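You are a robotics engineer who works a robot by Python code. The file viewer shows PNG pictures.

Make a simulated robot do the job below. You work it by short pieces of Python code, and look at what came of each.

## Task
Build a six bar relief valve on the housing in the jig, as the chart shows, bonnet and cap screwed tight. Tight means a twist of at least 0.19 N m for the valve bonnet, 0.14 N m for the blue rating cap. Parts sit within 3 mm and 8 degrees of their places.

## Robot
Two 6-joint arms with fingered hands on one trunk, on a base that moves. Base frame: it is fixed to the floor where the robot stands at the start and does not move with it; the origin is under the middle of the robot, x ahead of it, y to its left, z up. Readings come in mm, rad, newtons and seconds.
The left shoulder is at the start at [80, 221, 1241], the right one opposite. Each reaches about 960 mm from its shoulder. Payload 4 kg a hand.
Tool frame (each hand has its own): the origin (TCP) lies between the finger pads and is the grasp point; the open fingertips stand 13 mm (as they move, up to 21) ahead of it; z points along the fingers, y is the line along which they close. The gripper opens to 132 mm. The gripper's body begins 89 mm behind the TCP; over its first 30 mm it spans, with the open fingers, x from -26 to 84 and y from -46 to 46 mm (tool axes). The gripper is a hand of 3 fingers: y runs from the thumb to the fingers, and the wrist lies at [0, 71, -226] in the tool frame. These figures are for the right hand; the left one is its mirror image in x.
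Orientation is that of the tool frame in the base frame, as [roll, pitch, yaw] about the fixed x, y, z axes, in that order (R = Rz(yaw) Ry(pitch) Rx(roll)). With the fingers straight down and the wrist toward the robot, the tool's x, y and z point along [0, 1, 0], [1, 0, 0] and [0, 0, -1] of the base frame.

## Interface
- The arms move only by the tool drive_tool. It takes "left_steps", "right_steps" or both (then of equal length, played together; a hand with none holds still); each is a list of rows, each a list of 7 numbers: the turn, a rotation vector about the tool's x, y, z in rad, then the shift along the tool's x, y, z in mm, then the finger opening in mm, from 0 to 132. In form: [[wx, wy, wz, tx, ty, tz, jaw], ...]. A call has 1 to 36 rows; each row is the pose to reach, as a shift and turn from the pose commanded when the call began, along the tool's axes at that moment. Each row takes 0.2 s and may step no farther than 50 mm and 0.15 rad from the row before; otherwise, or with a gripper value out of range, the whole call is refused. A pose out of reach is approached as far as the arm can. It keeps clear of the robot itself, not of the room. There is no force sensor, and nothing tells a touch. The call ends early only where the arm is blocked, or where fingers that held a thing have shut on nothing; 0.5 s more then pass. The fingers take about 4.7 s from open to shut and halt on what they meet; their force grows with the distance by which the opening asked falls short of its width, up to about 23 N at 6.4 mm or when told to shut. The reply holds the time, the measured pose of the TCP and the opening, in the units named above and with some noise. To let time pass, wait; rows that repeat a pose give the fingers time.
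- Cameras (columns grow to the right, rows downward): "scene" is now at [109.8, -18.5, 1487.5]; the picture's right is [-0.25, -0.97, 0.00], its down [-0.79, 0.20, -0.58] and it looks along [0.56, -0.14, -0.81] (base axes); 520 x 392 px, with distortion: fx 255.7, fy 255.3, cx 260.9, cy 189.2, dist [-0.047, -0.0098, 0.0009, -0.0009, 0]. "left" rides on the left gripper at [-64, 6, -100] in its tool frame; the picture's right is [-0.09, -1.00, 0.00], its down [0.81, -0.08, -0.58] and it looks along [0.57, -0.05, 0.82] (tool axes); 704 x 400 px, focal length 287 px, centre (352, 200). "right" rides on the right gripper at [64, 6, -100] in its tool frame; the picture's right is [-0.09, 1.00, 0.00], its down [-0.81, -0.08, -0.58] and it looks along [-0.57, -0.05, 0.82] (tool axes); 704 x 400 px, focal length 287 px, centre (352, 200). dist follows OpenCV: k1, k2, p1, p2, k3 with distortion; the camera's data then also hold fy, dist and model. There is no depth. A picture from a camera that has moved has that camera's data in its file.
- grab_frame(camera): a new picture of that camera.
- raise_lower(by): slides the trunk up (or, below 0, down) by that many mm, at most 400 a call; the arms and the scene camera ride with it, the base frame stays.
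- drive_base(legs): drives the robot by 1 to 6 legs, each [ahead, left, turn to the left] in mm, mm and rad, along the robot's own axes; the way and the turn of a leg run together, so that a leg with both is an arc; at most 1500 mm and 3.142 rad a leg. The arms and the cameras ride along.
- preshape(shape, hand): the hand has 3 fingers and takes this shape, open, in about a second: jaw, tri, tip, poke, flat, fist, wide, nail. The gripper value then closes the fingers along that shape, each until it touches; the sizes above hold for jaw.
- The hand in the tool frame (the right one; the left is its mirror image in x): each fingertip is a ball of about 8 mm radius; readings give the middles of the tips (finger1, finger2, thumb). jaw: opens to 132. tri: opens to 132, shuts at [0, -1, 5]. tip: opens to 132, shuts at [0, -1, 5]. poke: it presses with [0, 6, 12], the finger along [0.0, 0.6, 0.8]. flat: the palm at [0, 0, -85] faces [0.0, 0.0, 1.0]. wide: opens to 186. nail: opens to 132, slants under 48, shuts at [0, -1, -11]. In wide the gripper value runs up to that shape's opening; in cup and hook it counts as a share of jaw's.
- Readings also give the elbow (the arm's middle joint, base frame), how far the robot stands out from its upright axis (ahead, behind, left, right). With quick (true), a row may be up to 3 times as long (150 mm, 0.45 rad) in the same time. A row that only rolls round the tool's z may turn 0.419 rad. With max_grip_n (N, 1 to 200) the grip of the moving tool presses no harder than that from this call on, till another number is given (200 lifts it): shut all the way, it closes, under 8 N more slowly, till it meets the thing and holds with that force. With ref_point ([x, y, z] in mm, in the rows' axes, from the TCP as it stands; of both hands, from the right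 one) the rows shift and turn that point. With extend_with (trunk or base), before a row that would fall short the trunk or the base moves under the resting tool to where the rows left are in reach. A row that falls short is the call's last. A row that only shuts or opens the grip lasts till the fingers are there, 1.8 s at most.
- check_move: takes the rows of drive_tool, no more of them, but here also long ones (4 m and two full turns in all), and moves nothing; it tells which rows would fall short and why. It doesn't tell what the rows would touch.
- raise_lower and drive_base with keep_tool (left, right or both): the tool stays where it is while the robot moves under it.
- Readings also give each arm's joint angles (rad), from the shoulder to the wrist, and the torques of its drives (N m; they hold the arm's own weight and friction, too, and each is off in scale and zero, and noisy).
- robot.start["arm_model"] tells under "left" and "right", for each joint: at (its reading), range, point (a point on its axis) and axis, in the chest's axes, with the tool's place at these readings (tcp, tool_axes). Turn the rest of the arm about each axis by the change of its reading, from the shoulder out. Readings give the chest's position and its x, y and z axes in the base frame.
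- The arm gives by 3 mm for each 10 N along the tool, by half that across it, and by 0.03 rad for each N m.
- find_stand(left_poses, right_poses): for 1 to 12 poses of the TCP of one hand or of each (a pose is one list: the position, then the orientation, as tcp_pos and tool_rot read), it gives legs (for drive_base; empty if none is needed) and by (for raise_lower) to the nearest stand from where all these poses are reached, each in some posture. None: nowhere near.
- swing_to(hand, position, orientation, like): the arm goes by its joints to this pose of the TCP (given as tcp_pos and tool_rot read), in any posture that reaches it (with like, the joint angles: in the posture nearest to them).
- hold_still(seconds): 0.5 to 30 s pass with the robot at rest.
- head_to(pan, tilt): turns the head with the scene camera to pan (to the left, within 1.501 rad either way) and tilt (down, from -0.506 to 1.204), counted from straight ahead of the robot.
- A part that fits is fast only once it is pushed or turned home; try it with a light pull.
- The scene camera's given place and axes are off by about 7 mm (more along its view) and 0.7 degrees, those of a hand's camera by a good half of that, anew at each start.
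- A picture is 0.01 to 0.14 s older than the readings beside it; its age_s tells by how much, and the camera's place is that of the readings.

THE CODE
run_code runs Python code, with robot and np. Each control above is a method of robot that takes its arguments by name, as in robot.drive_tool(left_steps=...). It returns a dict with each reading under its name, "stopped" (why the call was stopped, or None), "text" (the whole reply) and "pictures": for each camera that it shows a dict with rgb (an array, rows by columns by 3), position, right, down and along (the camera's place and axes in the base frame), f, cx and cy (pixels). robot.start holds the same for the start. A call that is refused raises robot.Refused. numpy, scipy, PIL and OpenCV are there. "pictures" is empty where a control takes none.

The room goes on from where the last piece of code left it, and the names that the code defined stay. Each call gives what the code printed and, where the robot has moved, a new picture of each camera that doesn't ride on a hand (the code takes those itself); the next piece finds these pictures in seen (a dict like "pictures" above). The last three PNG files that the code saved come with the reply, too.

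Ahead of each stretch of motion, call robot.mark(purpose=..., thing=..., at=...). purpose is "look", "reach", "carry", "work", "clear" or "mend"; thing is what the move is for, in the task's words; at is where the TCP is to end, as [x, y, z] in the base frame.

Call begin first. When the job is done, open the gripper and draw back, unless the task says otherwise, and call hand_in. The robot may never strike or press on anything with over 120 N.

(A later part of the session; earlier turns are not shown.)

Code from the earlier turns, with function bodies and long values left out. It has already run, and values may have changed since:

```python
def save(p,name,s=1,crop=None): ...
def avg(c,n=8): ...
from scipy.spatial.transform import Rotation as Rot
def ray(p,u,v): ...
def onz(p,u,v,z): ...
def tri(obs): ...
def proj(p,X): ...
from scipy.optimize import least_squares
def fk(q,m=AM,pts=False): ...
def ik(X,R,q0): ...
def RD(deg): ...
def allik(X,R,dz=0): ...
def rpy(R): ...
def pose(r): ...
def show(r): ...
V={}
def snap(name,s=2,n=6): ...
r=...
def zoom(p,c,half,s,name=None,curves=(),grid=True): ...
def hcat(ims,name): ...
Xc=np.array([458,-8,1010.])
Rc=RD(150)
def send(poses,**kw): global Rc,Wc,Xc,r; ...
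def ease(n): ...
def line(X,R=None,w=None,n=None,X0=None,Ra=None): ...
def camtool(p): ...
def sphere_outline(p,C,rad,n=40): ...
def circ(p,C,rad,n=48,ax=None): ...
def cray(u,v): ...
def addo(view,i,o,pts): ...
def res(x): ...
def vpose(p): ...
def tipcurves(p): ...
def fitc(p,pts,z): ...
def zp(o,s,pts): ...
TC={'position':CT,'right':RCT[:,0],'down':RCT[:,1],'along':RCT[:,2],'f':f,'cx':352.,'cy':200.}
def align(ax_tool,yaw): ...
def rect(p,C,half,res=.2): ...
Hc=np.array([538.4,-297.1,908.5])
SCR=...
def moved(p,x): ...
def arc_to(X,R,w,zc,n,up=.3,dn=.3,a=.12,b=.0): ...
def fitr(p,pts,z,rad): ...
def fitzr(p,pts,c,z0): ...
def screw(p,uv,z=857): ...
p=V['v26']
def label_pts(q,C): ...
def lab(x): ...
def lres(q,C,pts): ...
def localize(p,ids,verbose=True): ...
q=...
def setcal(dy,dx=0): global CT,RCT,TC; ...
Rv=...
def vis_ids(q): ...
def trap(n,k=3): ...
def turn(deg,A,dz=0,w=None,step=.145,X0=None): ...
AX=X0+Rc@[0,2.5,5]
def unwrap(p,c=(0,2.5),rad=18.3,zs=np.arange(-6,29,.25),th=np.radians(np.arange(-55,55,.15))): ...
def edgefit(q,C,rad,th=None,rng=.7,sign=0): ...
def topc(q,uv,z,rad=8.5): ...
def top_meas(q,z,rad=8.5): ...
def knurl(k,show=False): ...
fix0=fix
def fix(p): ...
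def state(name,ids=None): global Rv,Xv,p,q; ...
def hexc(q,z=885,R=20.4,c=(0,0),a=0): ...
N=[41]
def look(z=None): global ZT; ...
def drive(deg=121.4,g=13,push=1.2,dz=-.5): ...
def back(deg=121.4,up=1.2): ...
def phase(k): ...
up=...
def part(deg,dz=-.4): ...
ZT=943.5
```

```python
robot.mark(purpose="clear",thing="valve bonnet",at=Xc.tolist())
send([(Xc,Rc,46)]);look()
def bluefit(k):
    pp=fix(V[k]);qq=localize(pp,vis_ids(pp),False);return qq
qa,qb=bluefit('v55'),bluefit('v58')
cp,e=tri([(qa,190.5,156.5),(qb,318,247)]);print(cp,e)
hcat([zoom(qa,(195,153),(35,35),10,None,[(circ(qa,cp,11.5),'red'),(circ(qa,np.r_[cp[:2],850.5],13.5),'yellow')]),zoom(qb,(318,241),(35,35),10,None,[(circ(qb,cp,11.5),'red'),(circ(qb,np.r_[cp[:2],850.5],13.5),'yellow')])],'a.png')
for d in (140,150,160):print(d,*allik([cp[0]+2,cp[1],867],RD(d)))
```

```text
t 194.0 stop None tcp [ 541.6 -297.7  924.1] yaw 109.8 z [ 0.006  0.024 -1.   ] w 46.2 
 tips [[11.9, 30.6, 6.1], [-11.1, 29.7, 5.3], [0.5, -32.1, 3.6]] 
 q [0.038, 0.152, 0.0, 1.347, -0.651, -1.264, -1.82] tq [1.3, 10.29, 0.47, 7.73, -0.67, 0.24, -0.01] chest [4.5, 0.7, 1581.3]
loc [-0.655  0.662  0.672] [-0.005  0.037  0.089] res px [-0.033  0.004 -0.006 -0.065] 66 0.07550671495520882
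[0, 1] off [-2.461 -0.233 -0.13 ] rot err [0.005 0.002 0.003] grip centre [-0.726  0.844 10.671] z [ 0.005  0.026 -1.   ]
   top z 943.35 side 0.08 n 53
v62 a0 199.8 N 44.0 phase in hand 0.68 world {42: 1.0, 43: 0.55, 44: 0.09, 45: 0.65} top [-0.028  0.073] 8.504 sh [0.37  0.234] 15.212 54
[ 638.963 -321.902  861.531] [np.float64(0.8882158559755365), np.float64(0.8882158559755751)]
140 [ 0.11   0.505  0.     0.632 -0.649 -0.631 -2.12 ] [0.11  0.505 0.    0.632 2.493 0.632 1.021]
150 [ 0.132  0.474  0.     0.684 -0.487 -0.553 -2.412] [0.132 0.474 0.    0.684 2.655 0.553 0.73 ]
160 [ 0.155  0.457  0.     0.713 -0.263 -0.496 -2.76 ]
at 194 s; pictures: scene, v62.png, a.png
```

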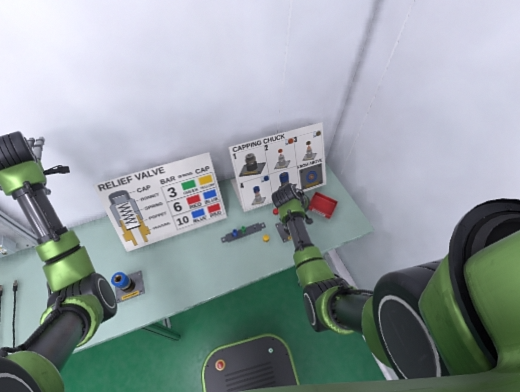

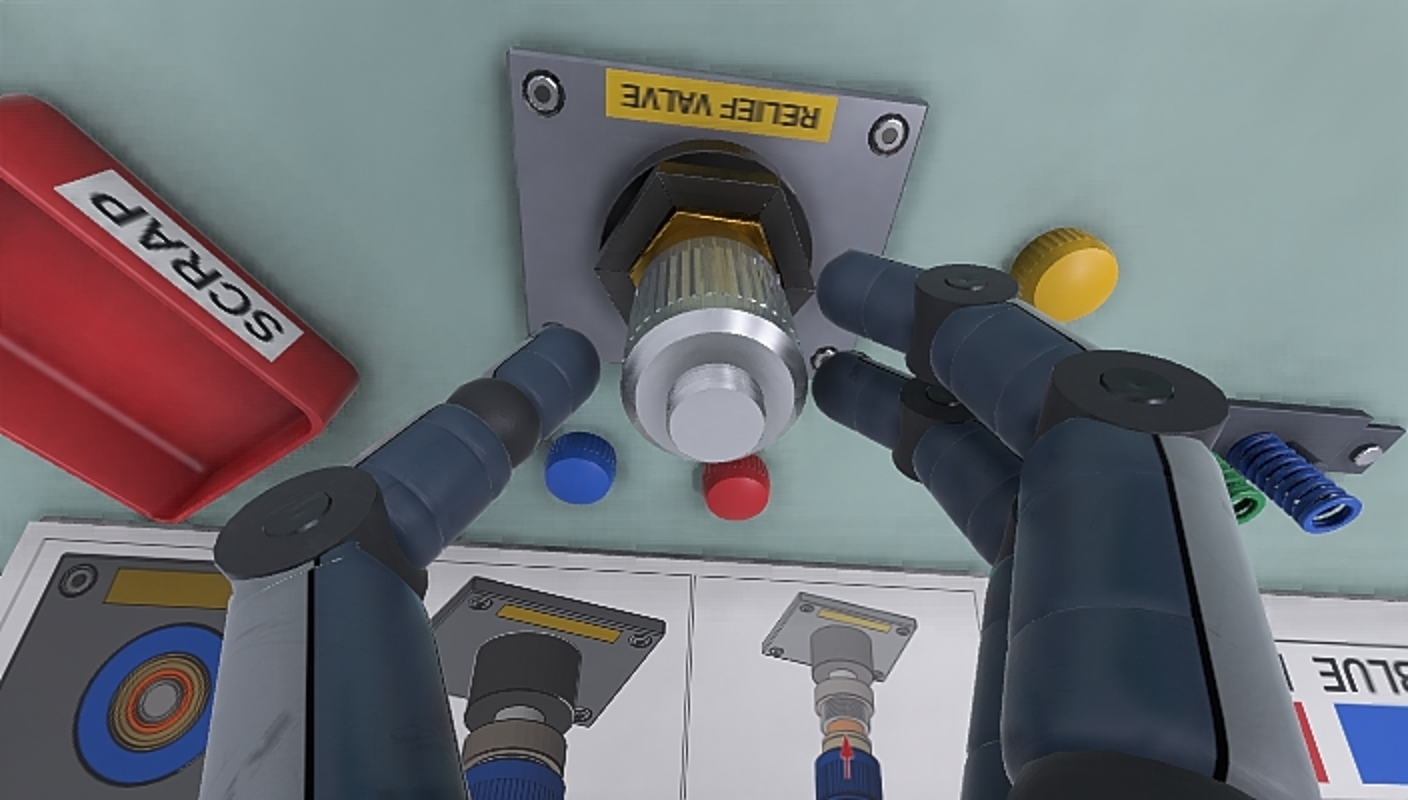

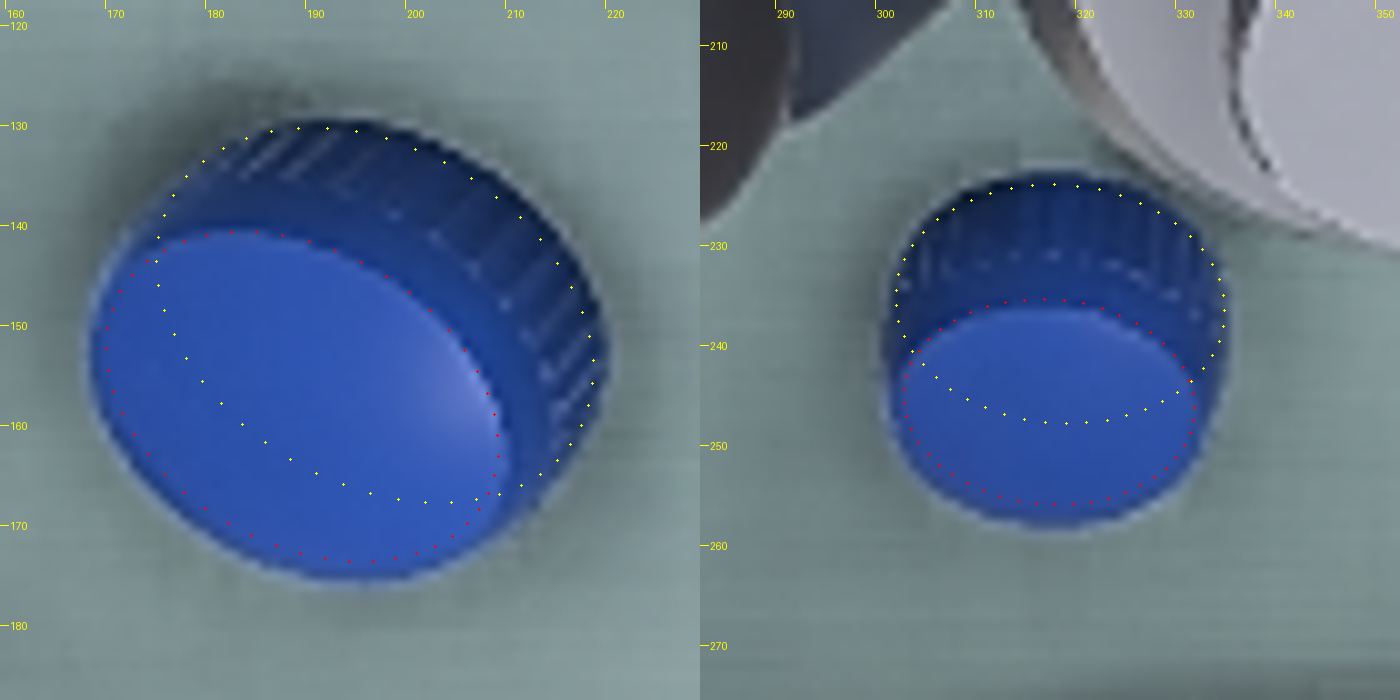

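```python
ca=zp((160,118),10,[(200,160),(260,127),(330,117),(420,135),(510,190),(580,270),(608,360)])
cb=zp((213,206),10,[(890,275),(920,222),(980,183),(1055,171),(1140,190),(1200,232),(1228,290)])
ta=zp((160,118),10,[(160,243),(240,230),(330,250),(420,305),(485,380),(512,460),(490,530)])
tb=zp((213,206),10,[(900,390),(930,345),(985,315),(1050,306),(1120,320),(1175,355),(1200,410)])
for z in (848,849,850,851):print(z,fitc(qa,ca,z)[0],fitc(qb,cb,z)[0])
for z in (861,862,863,864):print(z,fitc(qa,ta,z)[0],fitc(qb,tb,z)[0])
e1,e2=onz(qb,235,287,850),onz(qb,465,271,850);n=np.cross(e2-e1,[0,0,1]);n/=np.linalg.norm(n);print(e1,e2,'cap to chart',n@(e1-cp))
for uv in [(163,251),(124,262),(108,390)]:
    o,d=ray(TC,*uv);print('thumb',o+d*(10-o[0])/d[0])
print('bin corner',onz(qb,210,212,880))
```

```text
848 [ 639.862 -321.449   13.961] [ 640.335 -322.179   14.066]
849 [ 639.144 -321.65    13.882] [ 639.381 -322.069   13.986]
850 [ 638.427 -321.851   13.802] [ 638.427 -321.958   13.906]
851 [ 637.71  -322.052   13.722] [ 637.473 -321.847   13.825]
861 [ 640.494 -321.194   12.675] [ 640.673 -321.879   12.009]
862 [ 639.716 -321.413   12.597] [ 639.641 -321.761   11.935]
863 [ 638.937 -321.631   12.519] [ 638.608 -321.643   11.861]
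864 [ 638.158 -321.85    12.441] [ 637.576 -321.526   11.787]
[ 707.925 -404.136  850.   ] [ 680.828 -187.874  850.   ] cap to chart 58.20342109703416
thumb [ 10.    -51.732 -43.473]
thumb [ 10.    -60.87  -46.736]
thumb [ 10.    -42.506 -78.195]
bin corner [ 590.881 -386.61   880.   ]
at 194 s; pictures: none, as the robot has not moved
```

```python
cp=np.array([638.5,-321.9,863.3]);Rk=RD(150)
goal=np.r_[cp[:2],890]-Rk@np.array([0,2.2,0])-np.array([-2,-1,-2])
robot.mark(purpose="reach",thing="blue rating cap",at=goal.tolist())
P=arc_to(goal,Rk,46,968,20,up=.35,dn=.48,a=.28,b=.2)
P=[(X,R,46 if i<8 else 38) for i,(X,R,w) in enumerate(P)]
print(np.array([x[0] for x in P])[::2])
send(P)
p=fix0(snap('c1'));Xv,Rv=vpose(p);print(Xv-Xc,Rv.T@(cp-Xv),proj(p,SCR))
zoom(p,(355,150),(70,60),8,'a.png',[(circ(p,cp,12.1),'red'),(circ(p,np.r_[cp[:2],850],13.85),'yellow')]);
```

```text
[[ 540.954 -298.503  926.668]
 [ 540.954 -298.503  941.466]
 [ 540.954 -298.503  959.325]
 [ 545.974 -299.666  968.   ]
 [ 566.393 -304.395  968.   ]
 [ 594.604 -310.929  967.146]
 [ 621.95  -317.263  954.296]
 [ 639.772 -321.39   932.374]
 [ 642.405 -322.     909.627]
 [ 642.405 -322.     894.302]]
t 198.4 stop None tcp [ 642.3 -322.5  890.4] yaw 149.9 z [ 0.005 -0.003 -1.   ] w 37.9 
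 tips [[12.1, 27.1, 4.7], [-12.7, 27.1, 4.8], [-0.1, -28.1, 3.9]] 
 q [0.131, 0.412, 0.0, 0.871, -0.415, -0.66, -2.499] tq [1.57, 15.76, 0.3, 7.42, -0.53, 0.63, 0.08] chest [5.2, 0.4, 1581.3]
[ 0.656 -2.02  -2.505] [ 0.4    5.096 26.178] [[ 665.68  -141.743]
 [ 713.344   87.194]
 [ 549.116  182.595]
 [ 458.695   42.266]]
at 198 s; pictures: scene, c1.png, a.png
```

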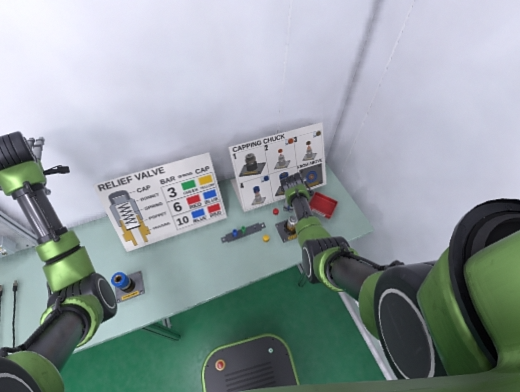

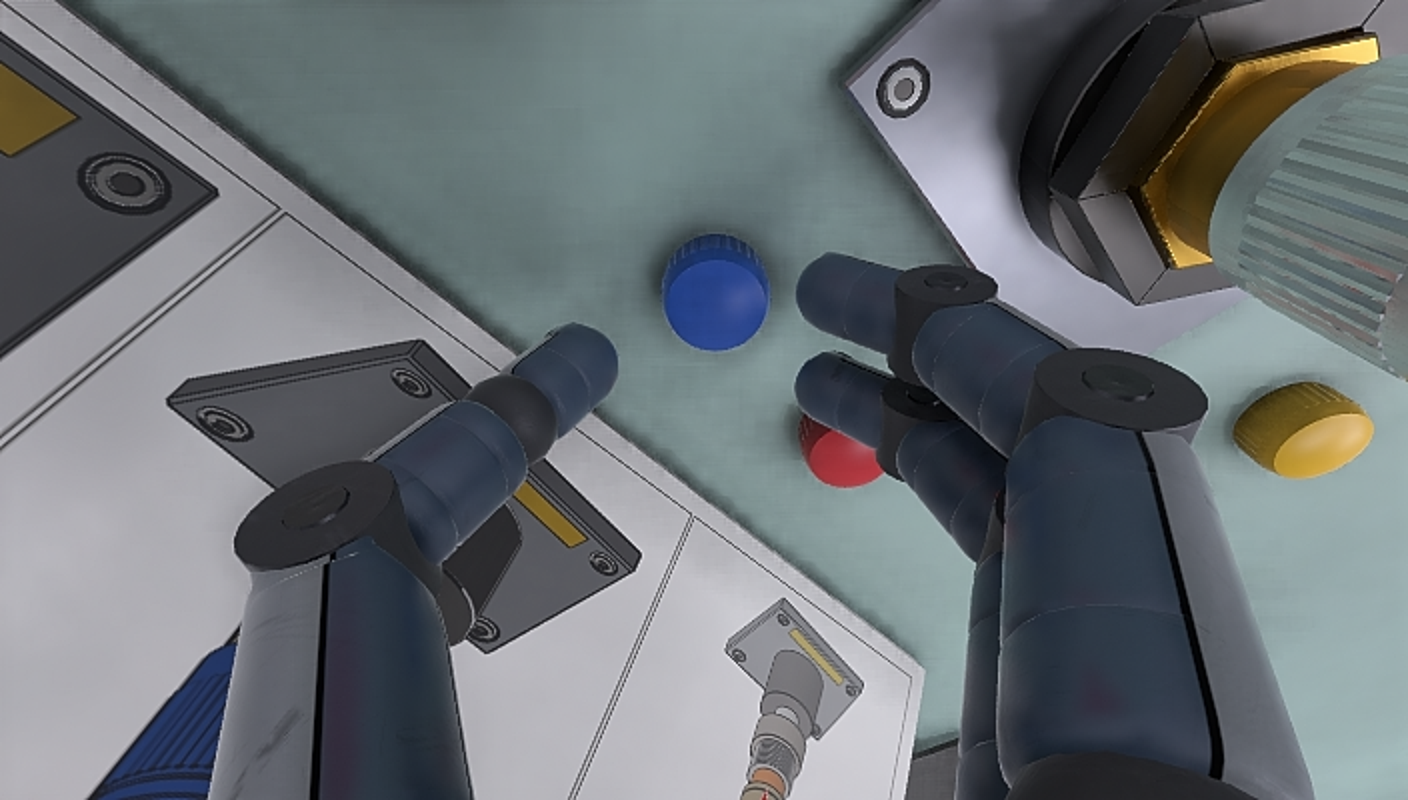

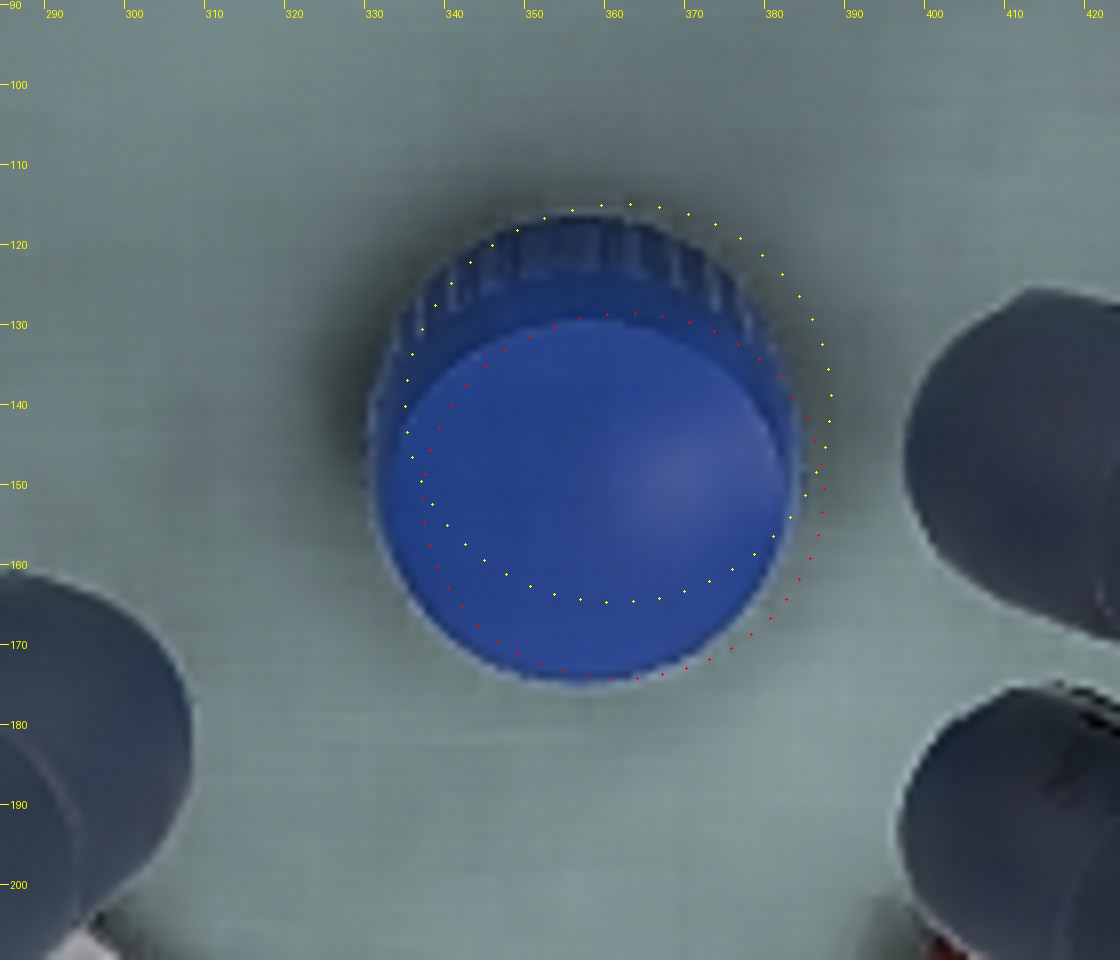

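```python
def caploc(p,scr_uv,cap_uv):
    o=screw(p,scr_uv,857.6);q=moved(p,np.r_[cp-onz(p,*cap_uv,cp[2]),0,0,0])
    a0=np.arctan2(vpose(p)[1][1,0],vpose(p)[1][0,0])
    for it in range(2):
        pts=edgefit(q,np.r_[cp[:2],850],13.85,a0+np.radians(np.arange(-55,56,5)),rng=.8)
        def fn(x):
            m=moved(p,np.r_[x,0,0,0]);Q=np.array([onz(m,u,v,850)[:2] for u,v in pts])
            return np.r_[(onz(m,*o,857.6)-SCR[3])[:2]*3,np.linalg.norm(Q-cp[:2],axis=1)-13.85]
        s=least_squares(fn,np.zeros(3),loss='soft_l1',f_scale=.2);q=moved(p,np.r_[s.x,0,0,0])
    print('caploc',s.x,s.fun[:2]/3,s.fun[2:].std(),len(pts));return q
q=caploc(p,(451.5,44),(357.6,151.8));Xv,Rv=vpose(q);print(Xv,Xv-Xc,Rv.T@(cp-Xv),Rv[:,2])
dR=Rot.from_rotvec(np.cross(Rv[:,2],[0,0,-1])*.7).as_matrix()
goal=Xc+(np.r_[cp[:2],864.6]-Rv@[0,2.2,0]-Xv);print(goal)
robot.mark(purpose="reach",thing="blue rating cap",at=goal.tolist())
send(line(goal,dR@Rc,36,n=7))
p=fix0(snap('c2'));print(proj(p,SCR[3]),proj(p,cp))
zoom(p,(365,165),(80,60),8,'a.png');
```

```text
caploc [-1.209 -1.369  7.542] [ 0.003 -0.082] 0.42209725115415614 10
[ 641.852 -325.39   897.037] [-0.553 -3.39   5.037] [-1.406  4.763 33.717] [ 0.002 -0.004 -1.   ]
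[ 640.956 -319.614  859.571]
t 200.2 stop None tcp [ 640.3 -318.9  865.2] yaw 150.0 z [ 0.002 -0.004 -1.   ] w 36.9 
 tips [[11.8, 25.7, 5.5], [-12.1, 24.9, 4.9], [0.7, -27.6, 3.8]] 
 q [0.127, 0.475, 0.0, 0.675, -0.501, -0.545, -2.395] tq [0.28, 12.21, 0.18, 4.03, 0.1, 0.83, 0.32] chest [1.5, 0.5, 1580.6]
[[470.955  53.421]] [[354.289 182.042]]
at 200 s; pictures: scene, c2.png, a.png
```

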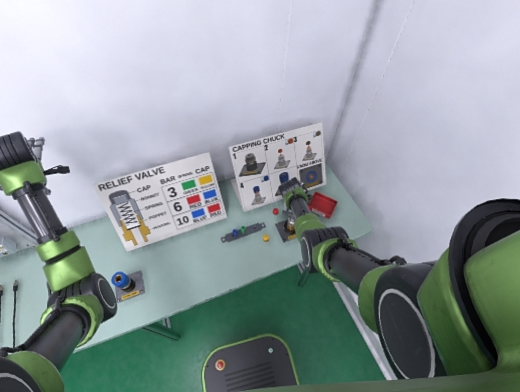

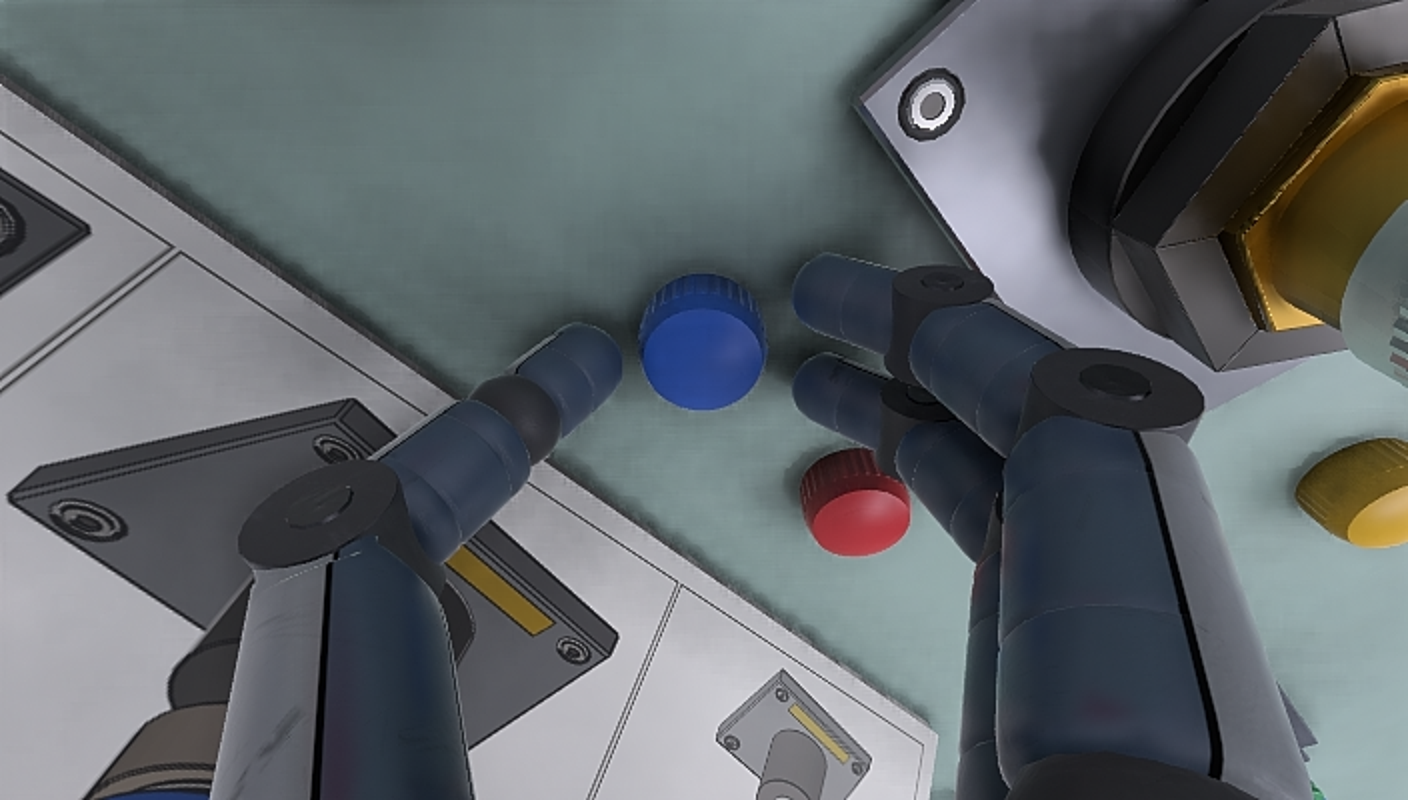

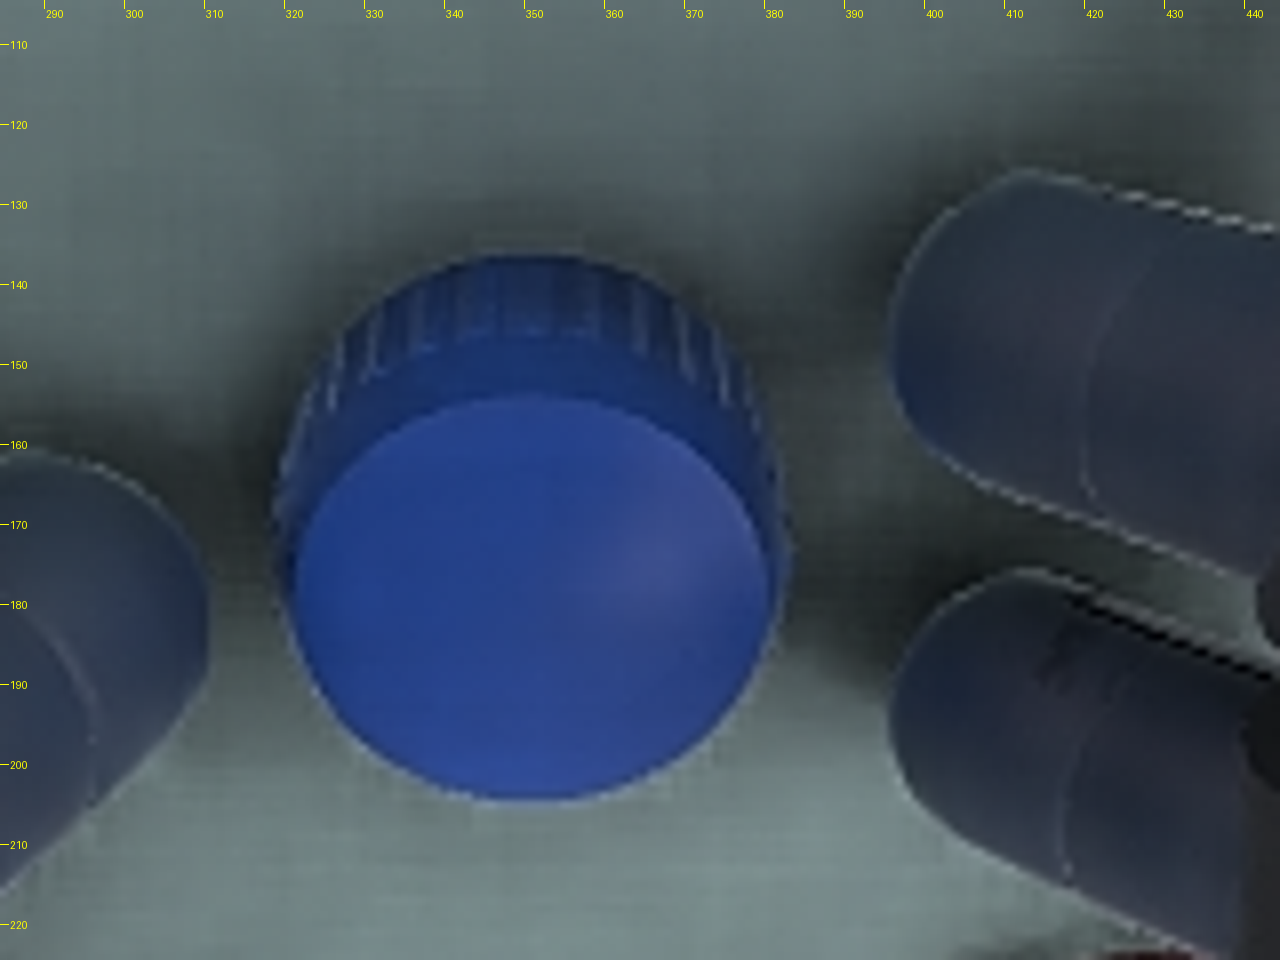

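```python
cb2=zp((285,105),8,[(335,352),(380,305),(450,267),(528,254),(605,266),(675,303),(722,350)])
ct2=zp((285,105),8,[(295,595),(325,505),(410,425),(530,396),(650,423),(738,502),(768,595)])
for z in (12,13,14):print(z,fitr(TC,cb2,z,13.85),fitc(TC,ct2,z-13.3)[0])
print(onz(TC,357.6,151.8,26.5))
c=fitr(TC,cb2,13,13.85)
goal=Xc+Rc@np.array([c[0],c[1]-2.2,0]);goal[2]=866.3;print(goal)
assert np.linalg.norm(goal[:2]-[642,-321.8])<2.5
robot.mark(purpose="reach",thing="blue rating cap",at=goal.tolist())
send([(np.r_[Xc[:2],863.5],Rc,36),(np.r_[Xc[:2],866.3],Rc,36),(goal,Rc,36)])
p=fix0(snap('c3'));print(vpose(p)[0])
zoom(p,(365,165),(80,60),8,'a.png',[(circ(TC,[0,2.2,14],13.85),'yellow'),(circ(TC,[0,2.2,.7],12.2),'red')]);
```

```text
12 [ 1.242 -0.453 12.   ] [ 1.987 -0.217 11.875]
13 [ 0.837 -0.497 13.   ] [ 1.371 -0.278 11.995]
14 [ 0.432 -0.54  14.   ] [ 0.755 -0.339 12.116]
[ 0.924  2.81  26.5  ]
[ 642.873 -321.687  866.3  ]
t 201.2 stop None tcp [ 643.1 -321.1  865.6] yaw 150.1 z [-0.001 -0.003 -1.   ] w 36.5 
 tips [[11.8, 25.7, 5.5], [-12.1, 24.9, 4.9], [0.7, -27.6, 3.8]] 
 q [0.131, 0.469, 0.0, 0.693, -0.487, -0.555, -2.412] tq [1.39, 16.5, 0.32, 6.76, -0.41, 0.56, 0.01] chest [5.3, 1.1, 1580.9]
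[ 641.577 -322.491  863.675]
at 201 s; pictures: scene, c3.png, a.png
```

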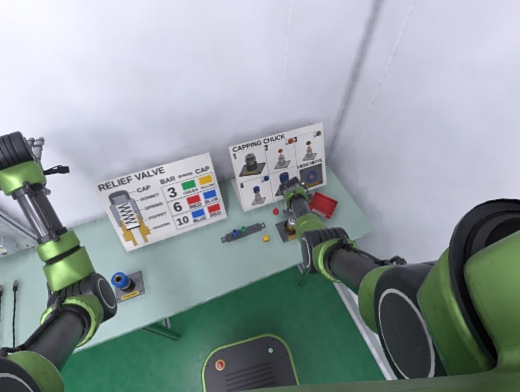

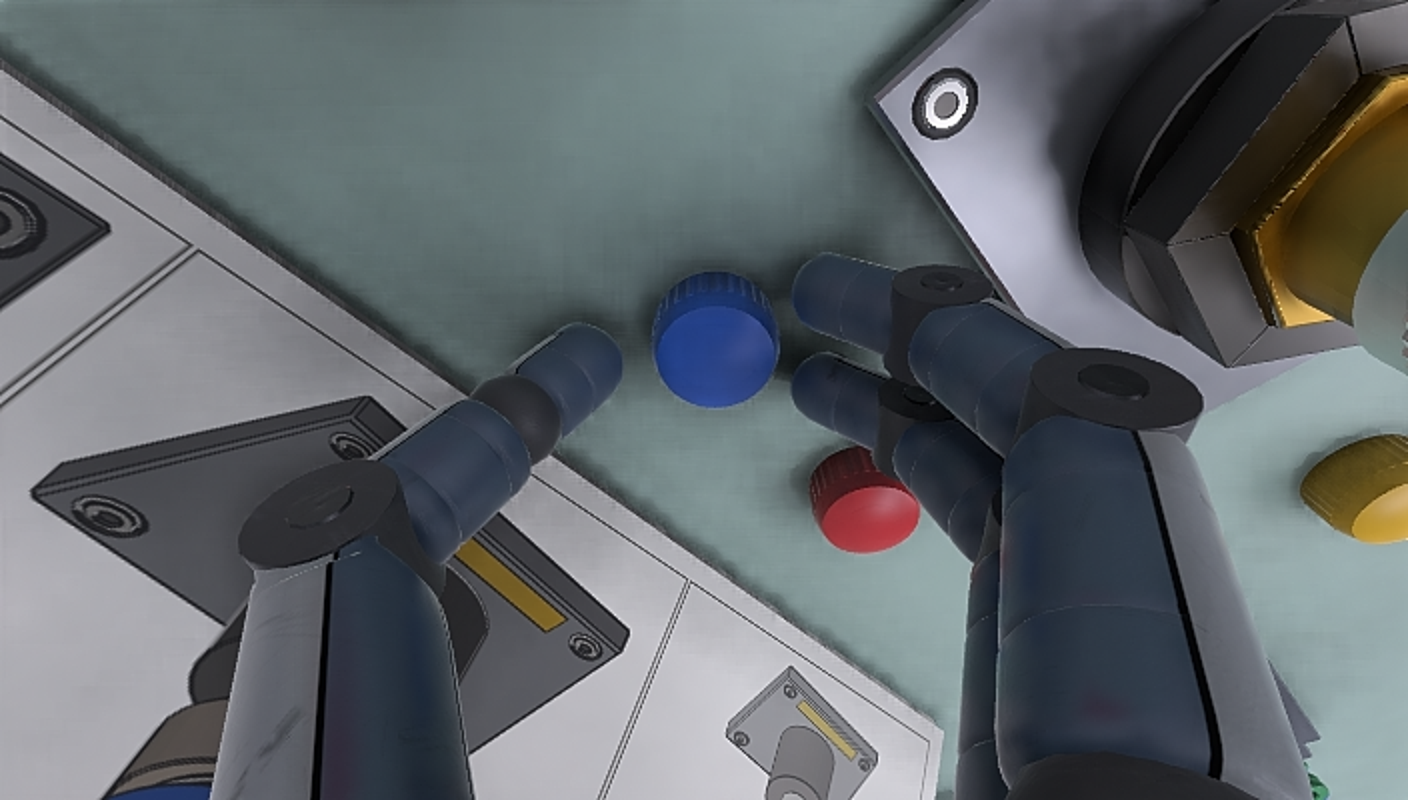

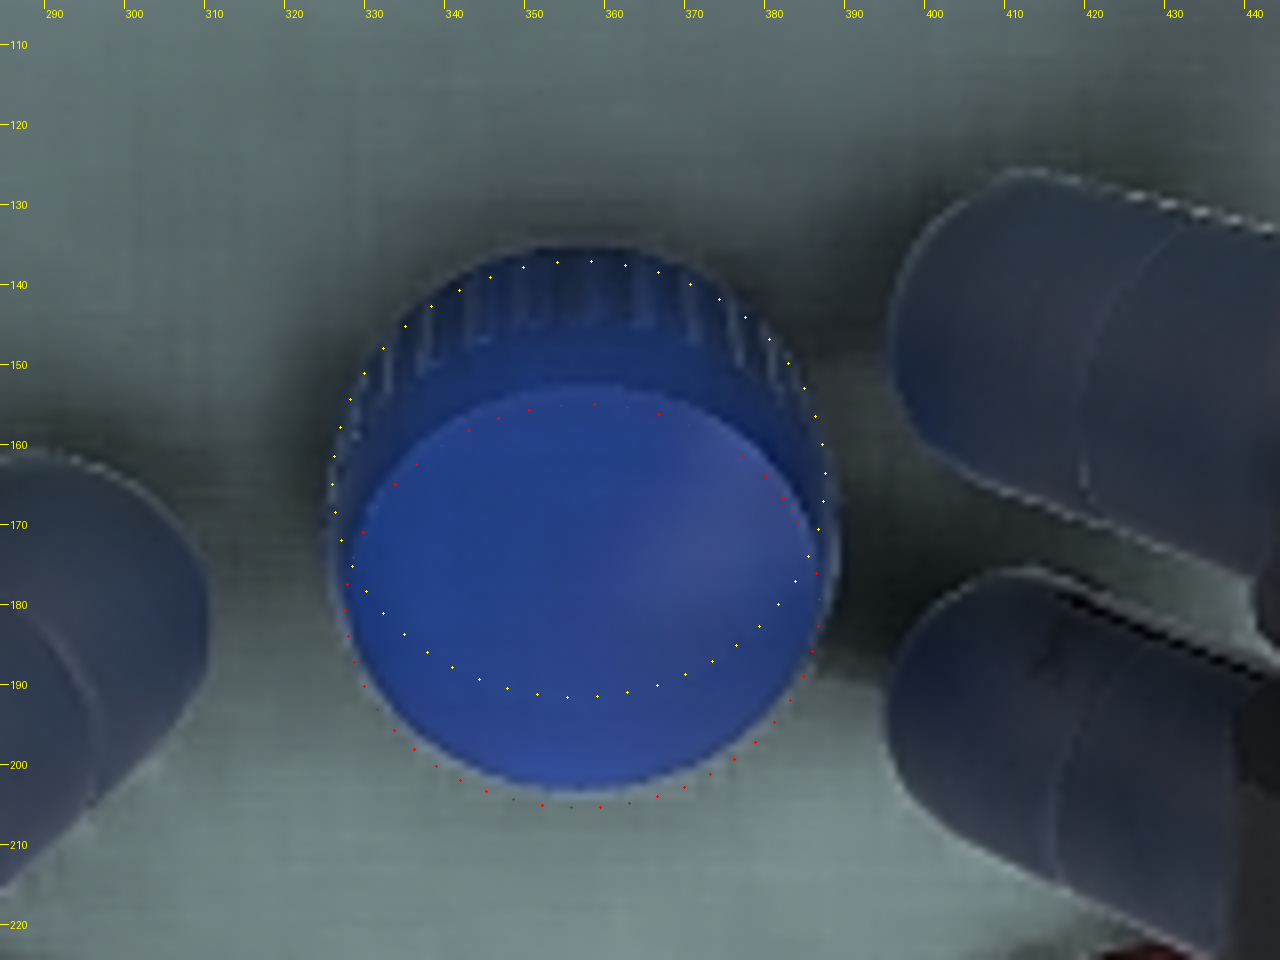

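```python
send([(Xc,Rc,0)]*2,max_grip_n=5)
p=fix0(snap('c4'))
zoom(p,(365,165),(80,60),8,'a.png',[(circ(TC,[0,2.2,14],13.85),'yellow'),(circ(TC,[0,2.2,.7],12.2),'red')]);
```

```text
t 202.6 stop None tcp [ 643.  -321.4  865.5] yaw 150.0 z [-0.001 -0.003 -1.   ] w 20.4 
 tips [[11.9, 16.8, 4.6], [-11.8, 17.6, 5.3], [0.5, -19.2, 4.0]] 
 q [0.131, 0.471, 0.0, 0.691, -0.489, -0.555, -2.412] tq [1.29, 15.56, -0.11, 7.29, -0.44, 0.42, -0.07] chest [5.4, 1.0, 1580.9]
at 203 s; pictures: scene, c4.png, a.png
```

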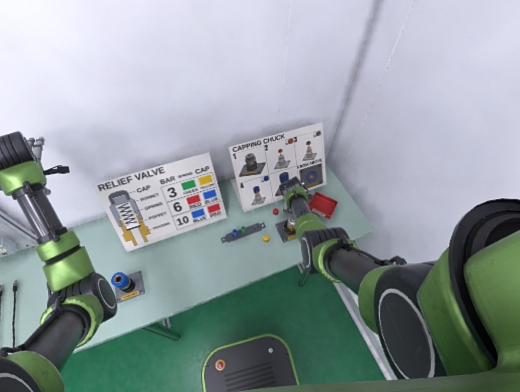

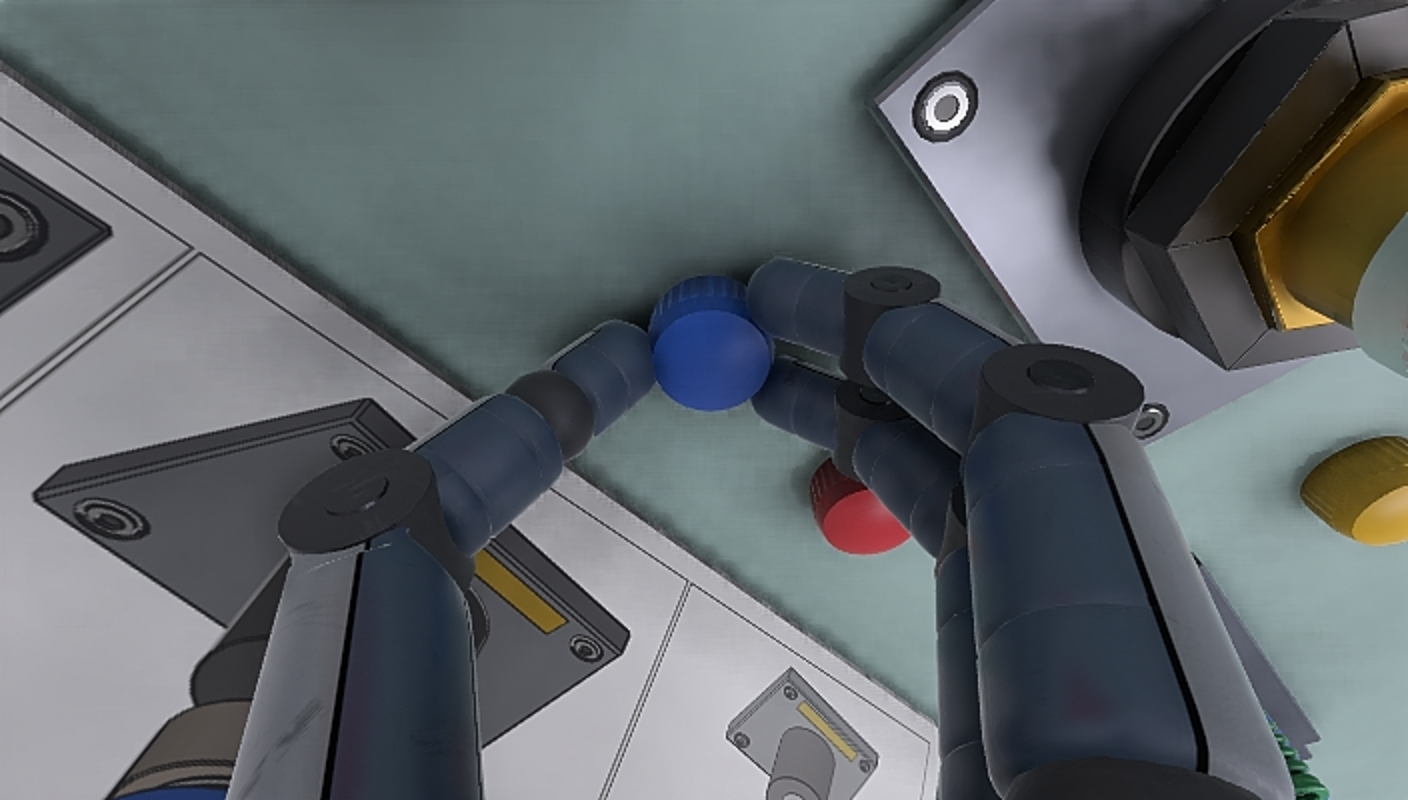

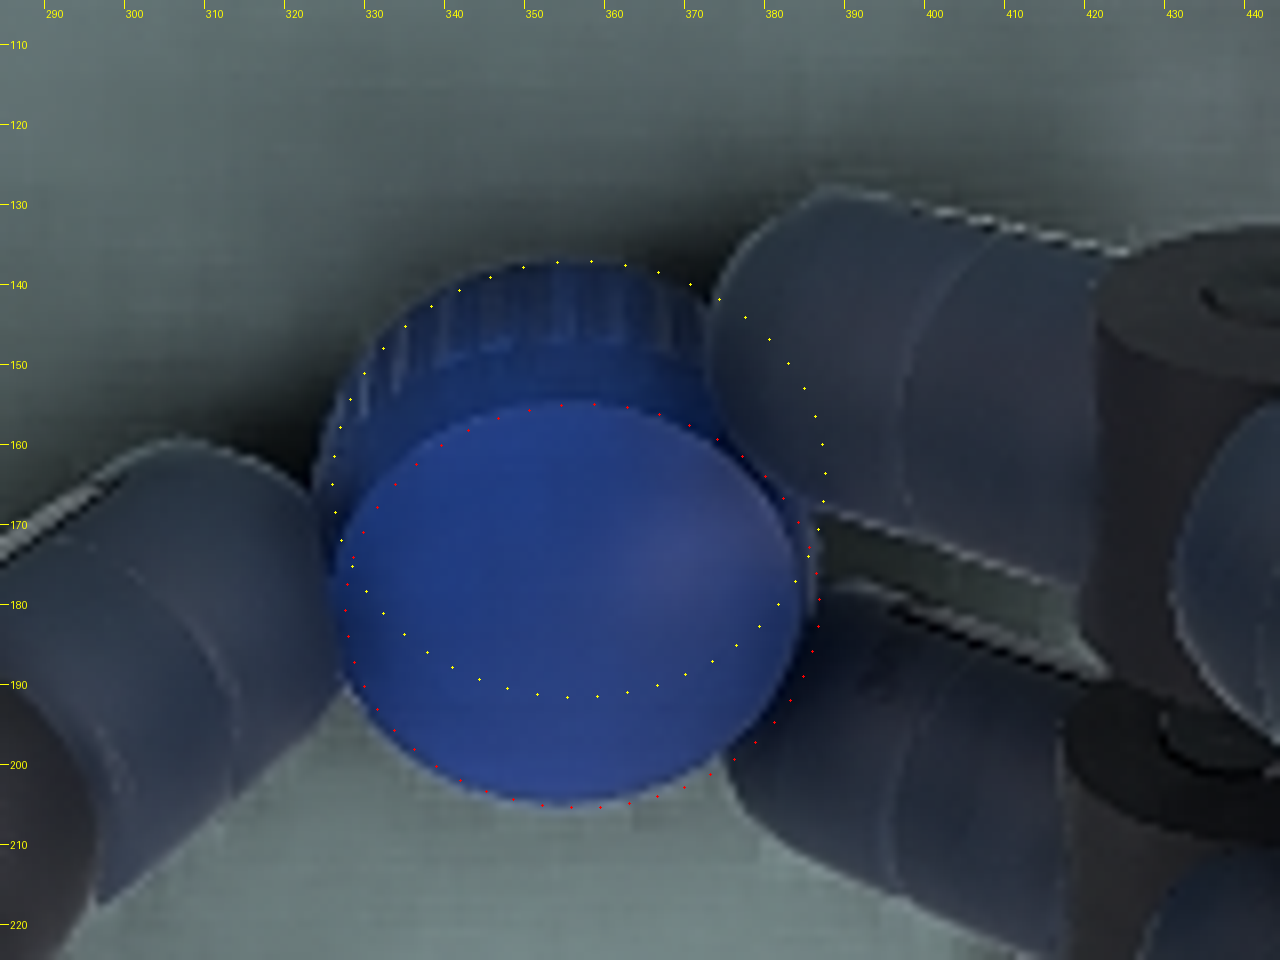

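```python
def bluecen(p):
    I=p['rgb'][125:225,310:400].astype(int);m=(I[...,2]-I[...,0]>45)&(I[...,2]>1.7*I[...,1]*.95);v,u=np.nonzero(m);return np.array([u.mean()+310,v.mean()+125,m.sum()])
cbt=np.array([.2,1.35,13.6]);Rk=RD(160)
goal=np.r_[Hc[:2],949]-Rk@cbt-np.array([-2.1,-1.1,-.7])
robot.mark(purpose="carry",thing="blue rating cap",at=goal.tolist())
send(line(Xc+[0,0,12],n=3))
p=snap('c5');b4,b5=bluecen(V['c4']),bluecen(p);print(b4,b5)
if np.abs(b4-b5)[:2].max()<1.5:
    P=arc_to(goal,Rk,0,972,18,up=.55,dn=.25,a=.36,b=.08)
    print(np.array([x[0] for x in P])[::2])
    send(P);state('c6')
    print(bluecen(p),Xv+Rv@cbt-Hc)
zoom(p,(355,150),(80,65),8,'a.png',[(circ(TC,cbt,13.85),'yellow'),(circ(TC,cbt-[0,0,13.3],12.2),'red'),(circ(q,np.r_[Hc[:2],935.9],15.2),'green')]);
```

```text
t 203.6 stop None tcp [ 642.9 -321.3  878.7] yaw 150.1 z [-0.001 -0.003 -1.   ] w 20.4 
 tips [[11.9, 16.8, 4.6], [-11.8, 17.6, 5.3], [0.5, -19.2, 4.0]] 
 q [0.129, 0.44, 0.0, 0.785, -0.447, -0.611, -2.461] tq [1.04, 15.7, 0.13, 7.58, -0.45, 0.44, -0.11] chest [5.1, 1.1, 1580.9]
[ 353.786  174.068 2898.   ] [ 353.776  172.746 3045.   ]
[[ 642.873 -321.687  880.975]
 [ 642.873 -321.687  898.898]
 [ 642.873 -321.687  925.86 ]
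 [ 642.094 -321.491  952.59 ]
 [ 627.086 -317.716  969.818]
 [ 600.145 -310.94   972.   ]
 [ 570.743 -303.544  972.   ]
 [ 548.348 -297.911  969.744]
 [ 541.837 -296.274  964.398]]
t 207.7 stop None tcp [ 541.5 -296.8  962.9] yaw 160.0 z [-0.002  0.001 -1.   ] w 20.4 
 tips [[11.9, 16.8, 4.6], [-11.8, 17.6, 5.3], [0.5, -19.2, 4.0]] 
 q [0.131, 0.038, 0.0, 1.595, -0.168, -0.955, -2.876] tq [1.16, 10.16, 0.17, 7.75, -0.39, 0.64, 0.02] chest [5.1, -0.0, 1580.0]
loc [-0.484  0.438  0.793] [ 0.123  0.141 -0.829] res px [ 0.018 -0.097  0.046 -0.053] 66 0.10075330839866387
[0, 3] off [-2.251 -0.471 -0.004] rot err [0.001 0.004 0.001] grip centre [-1.184  1.212 49.806] z [-0.004  0.001 -1.   ]
[ 353.974  172.153 3128.   ] [-0.206  0.641 41.202]
at 208 s; pictures: scene, c5.png, c6.png, a.png
```

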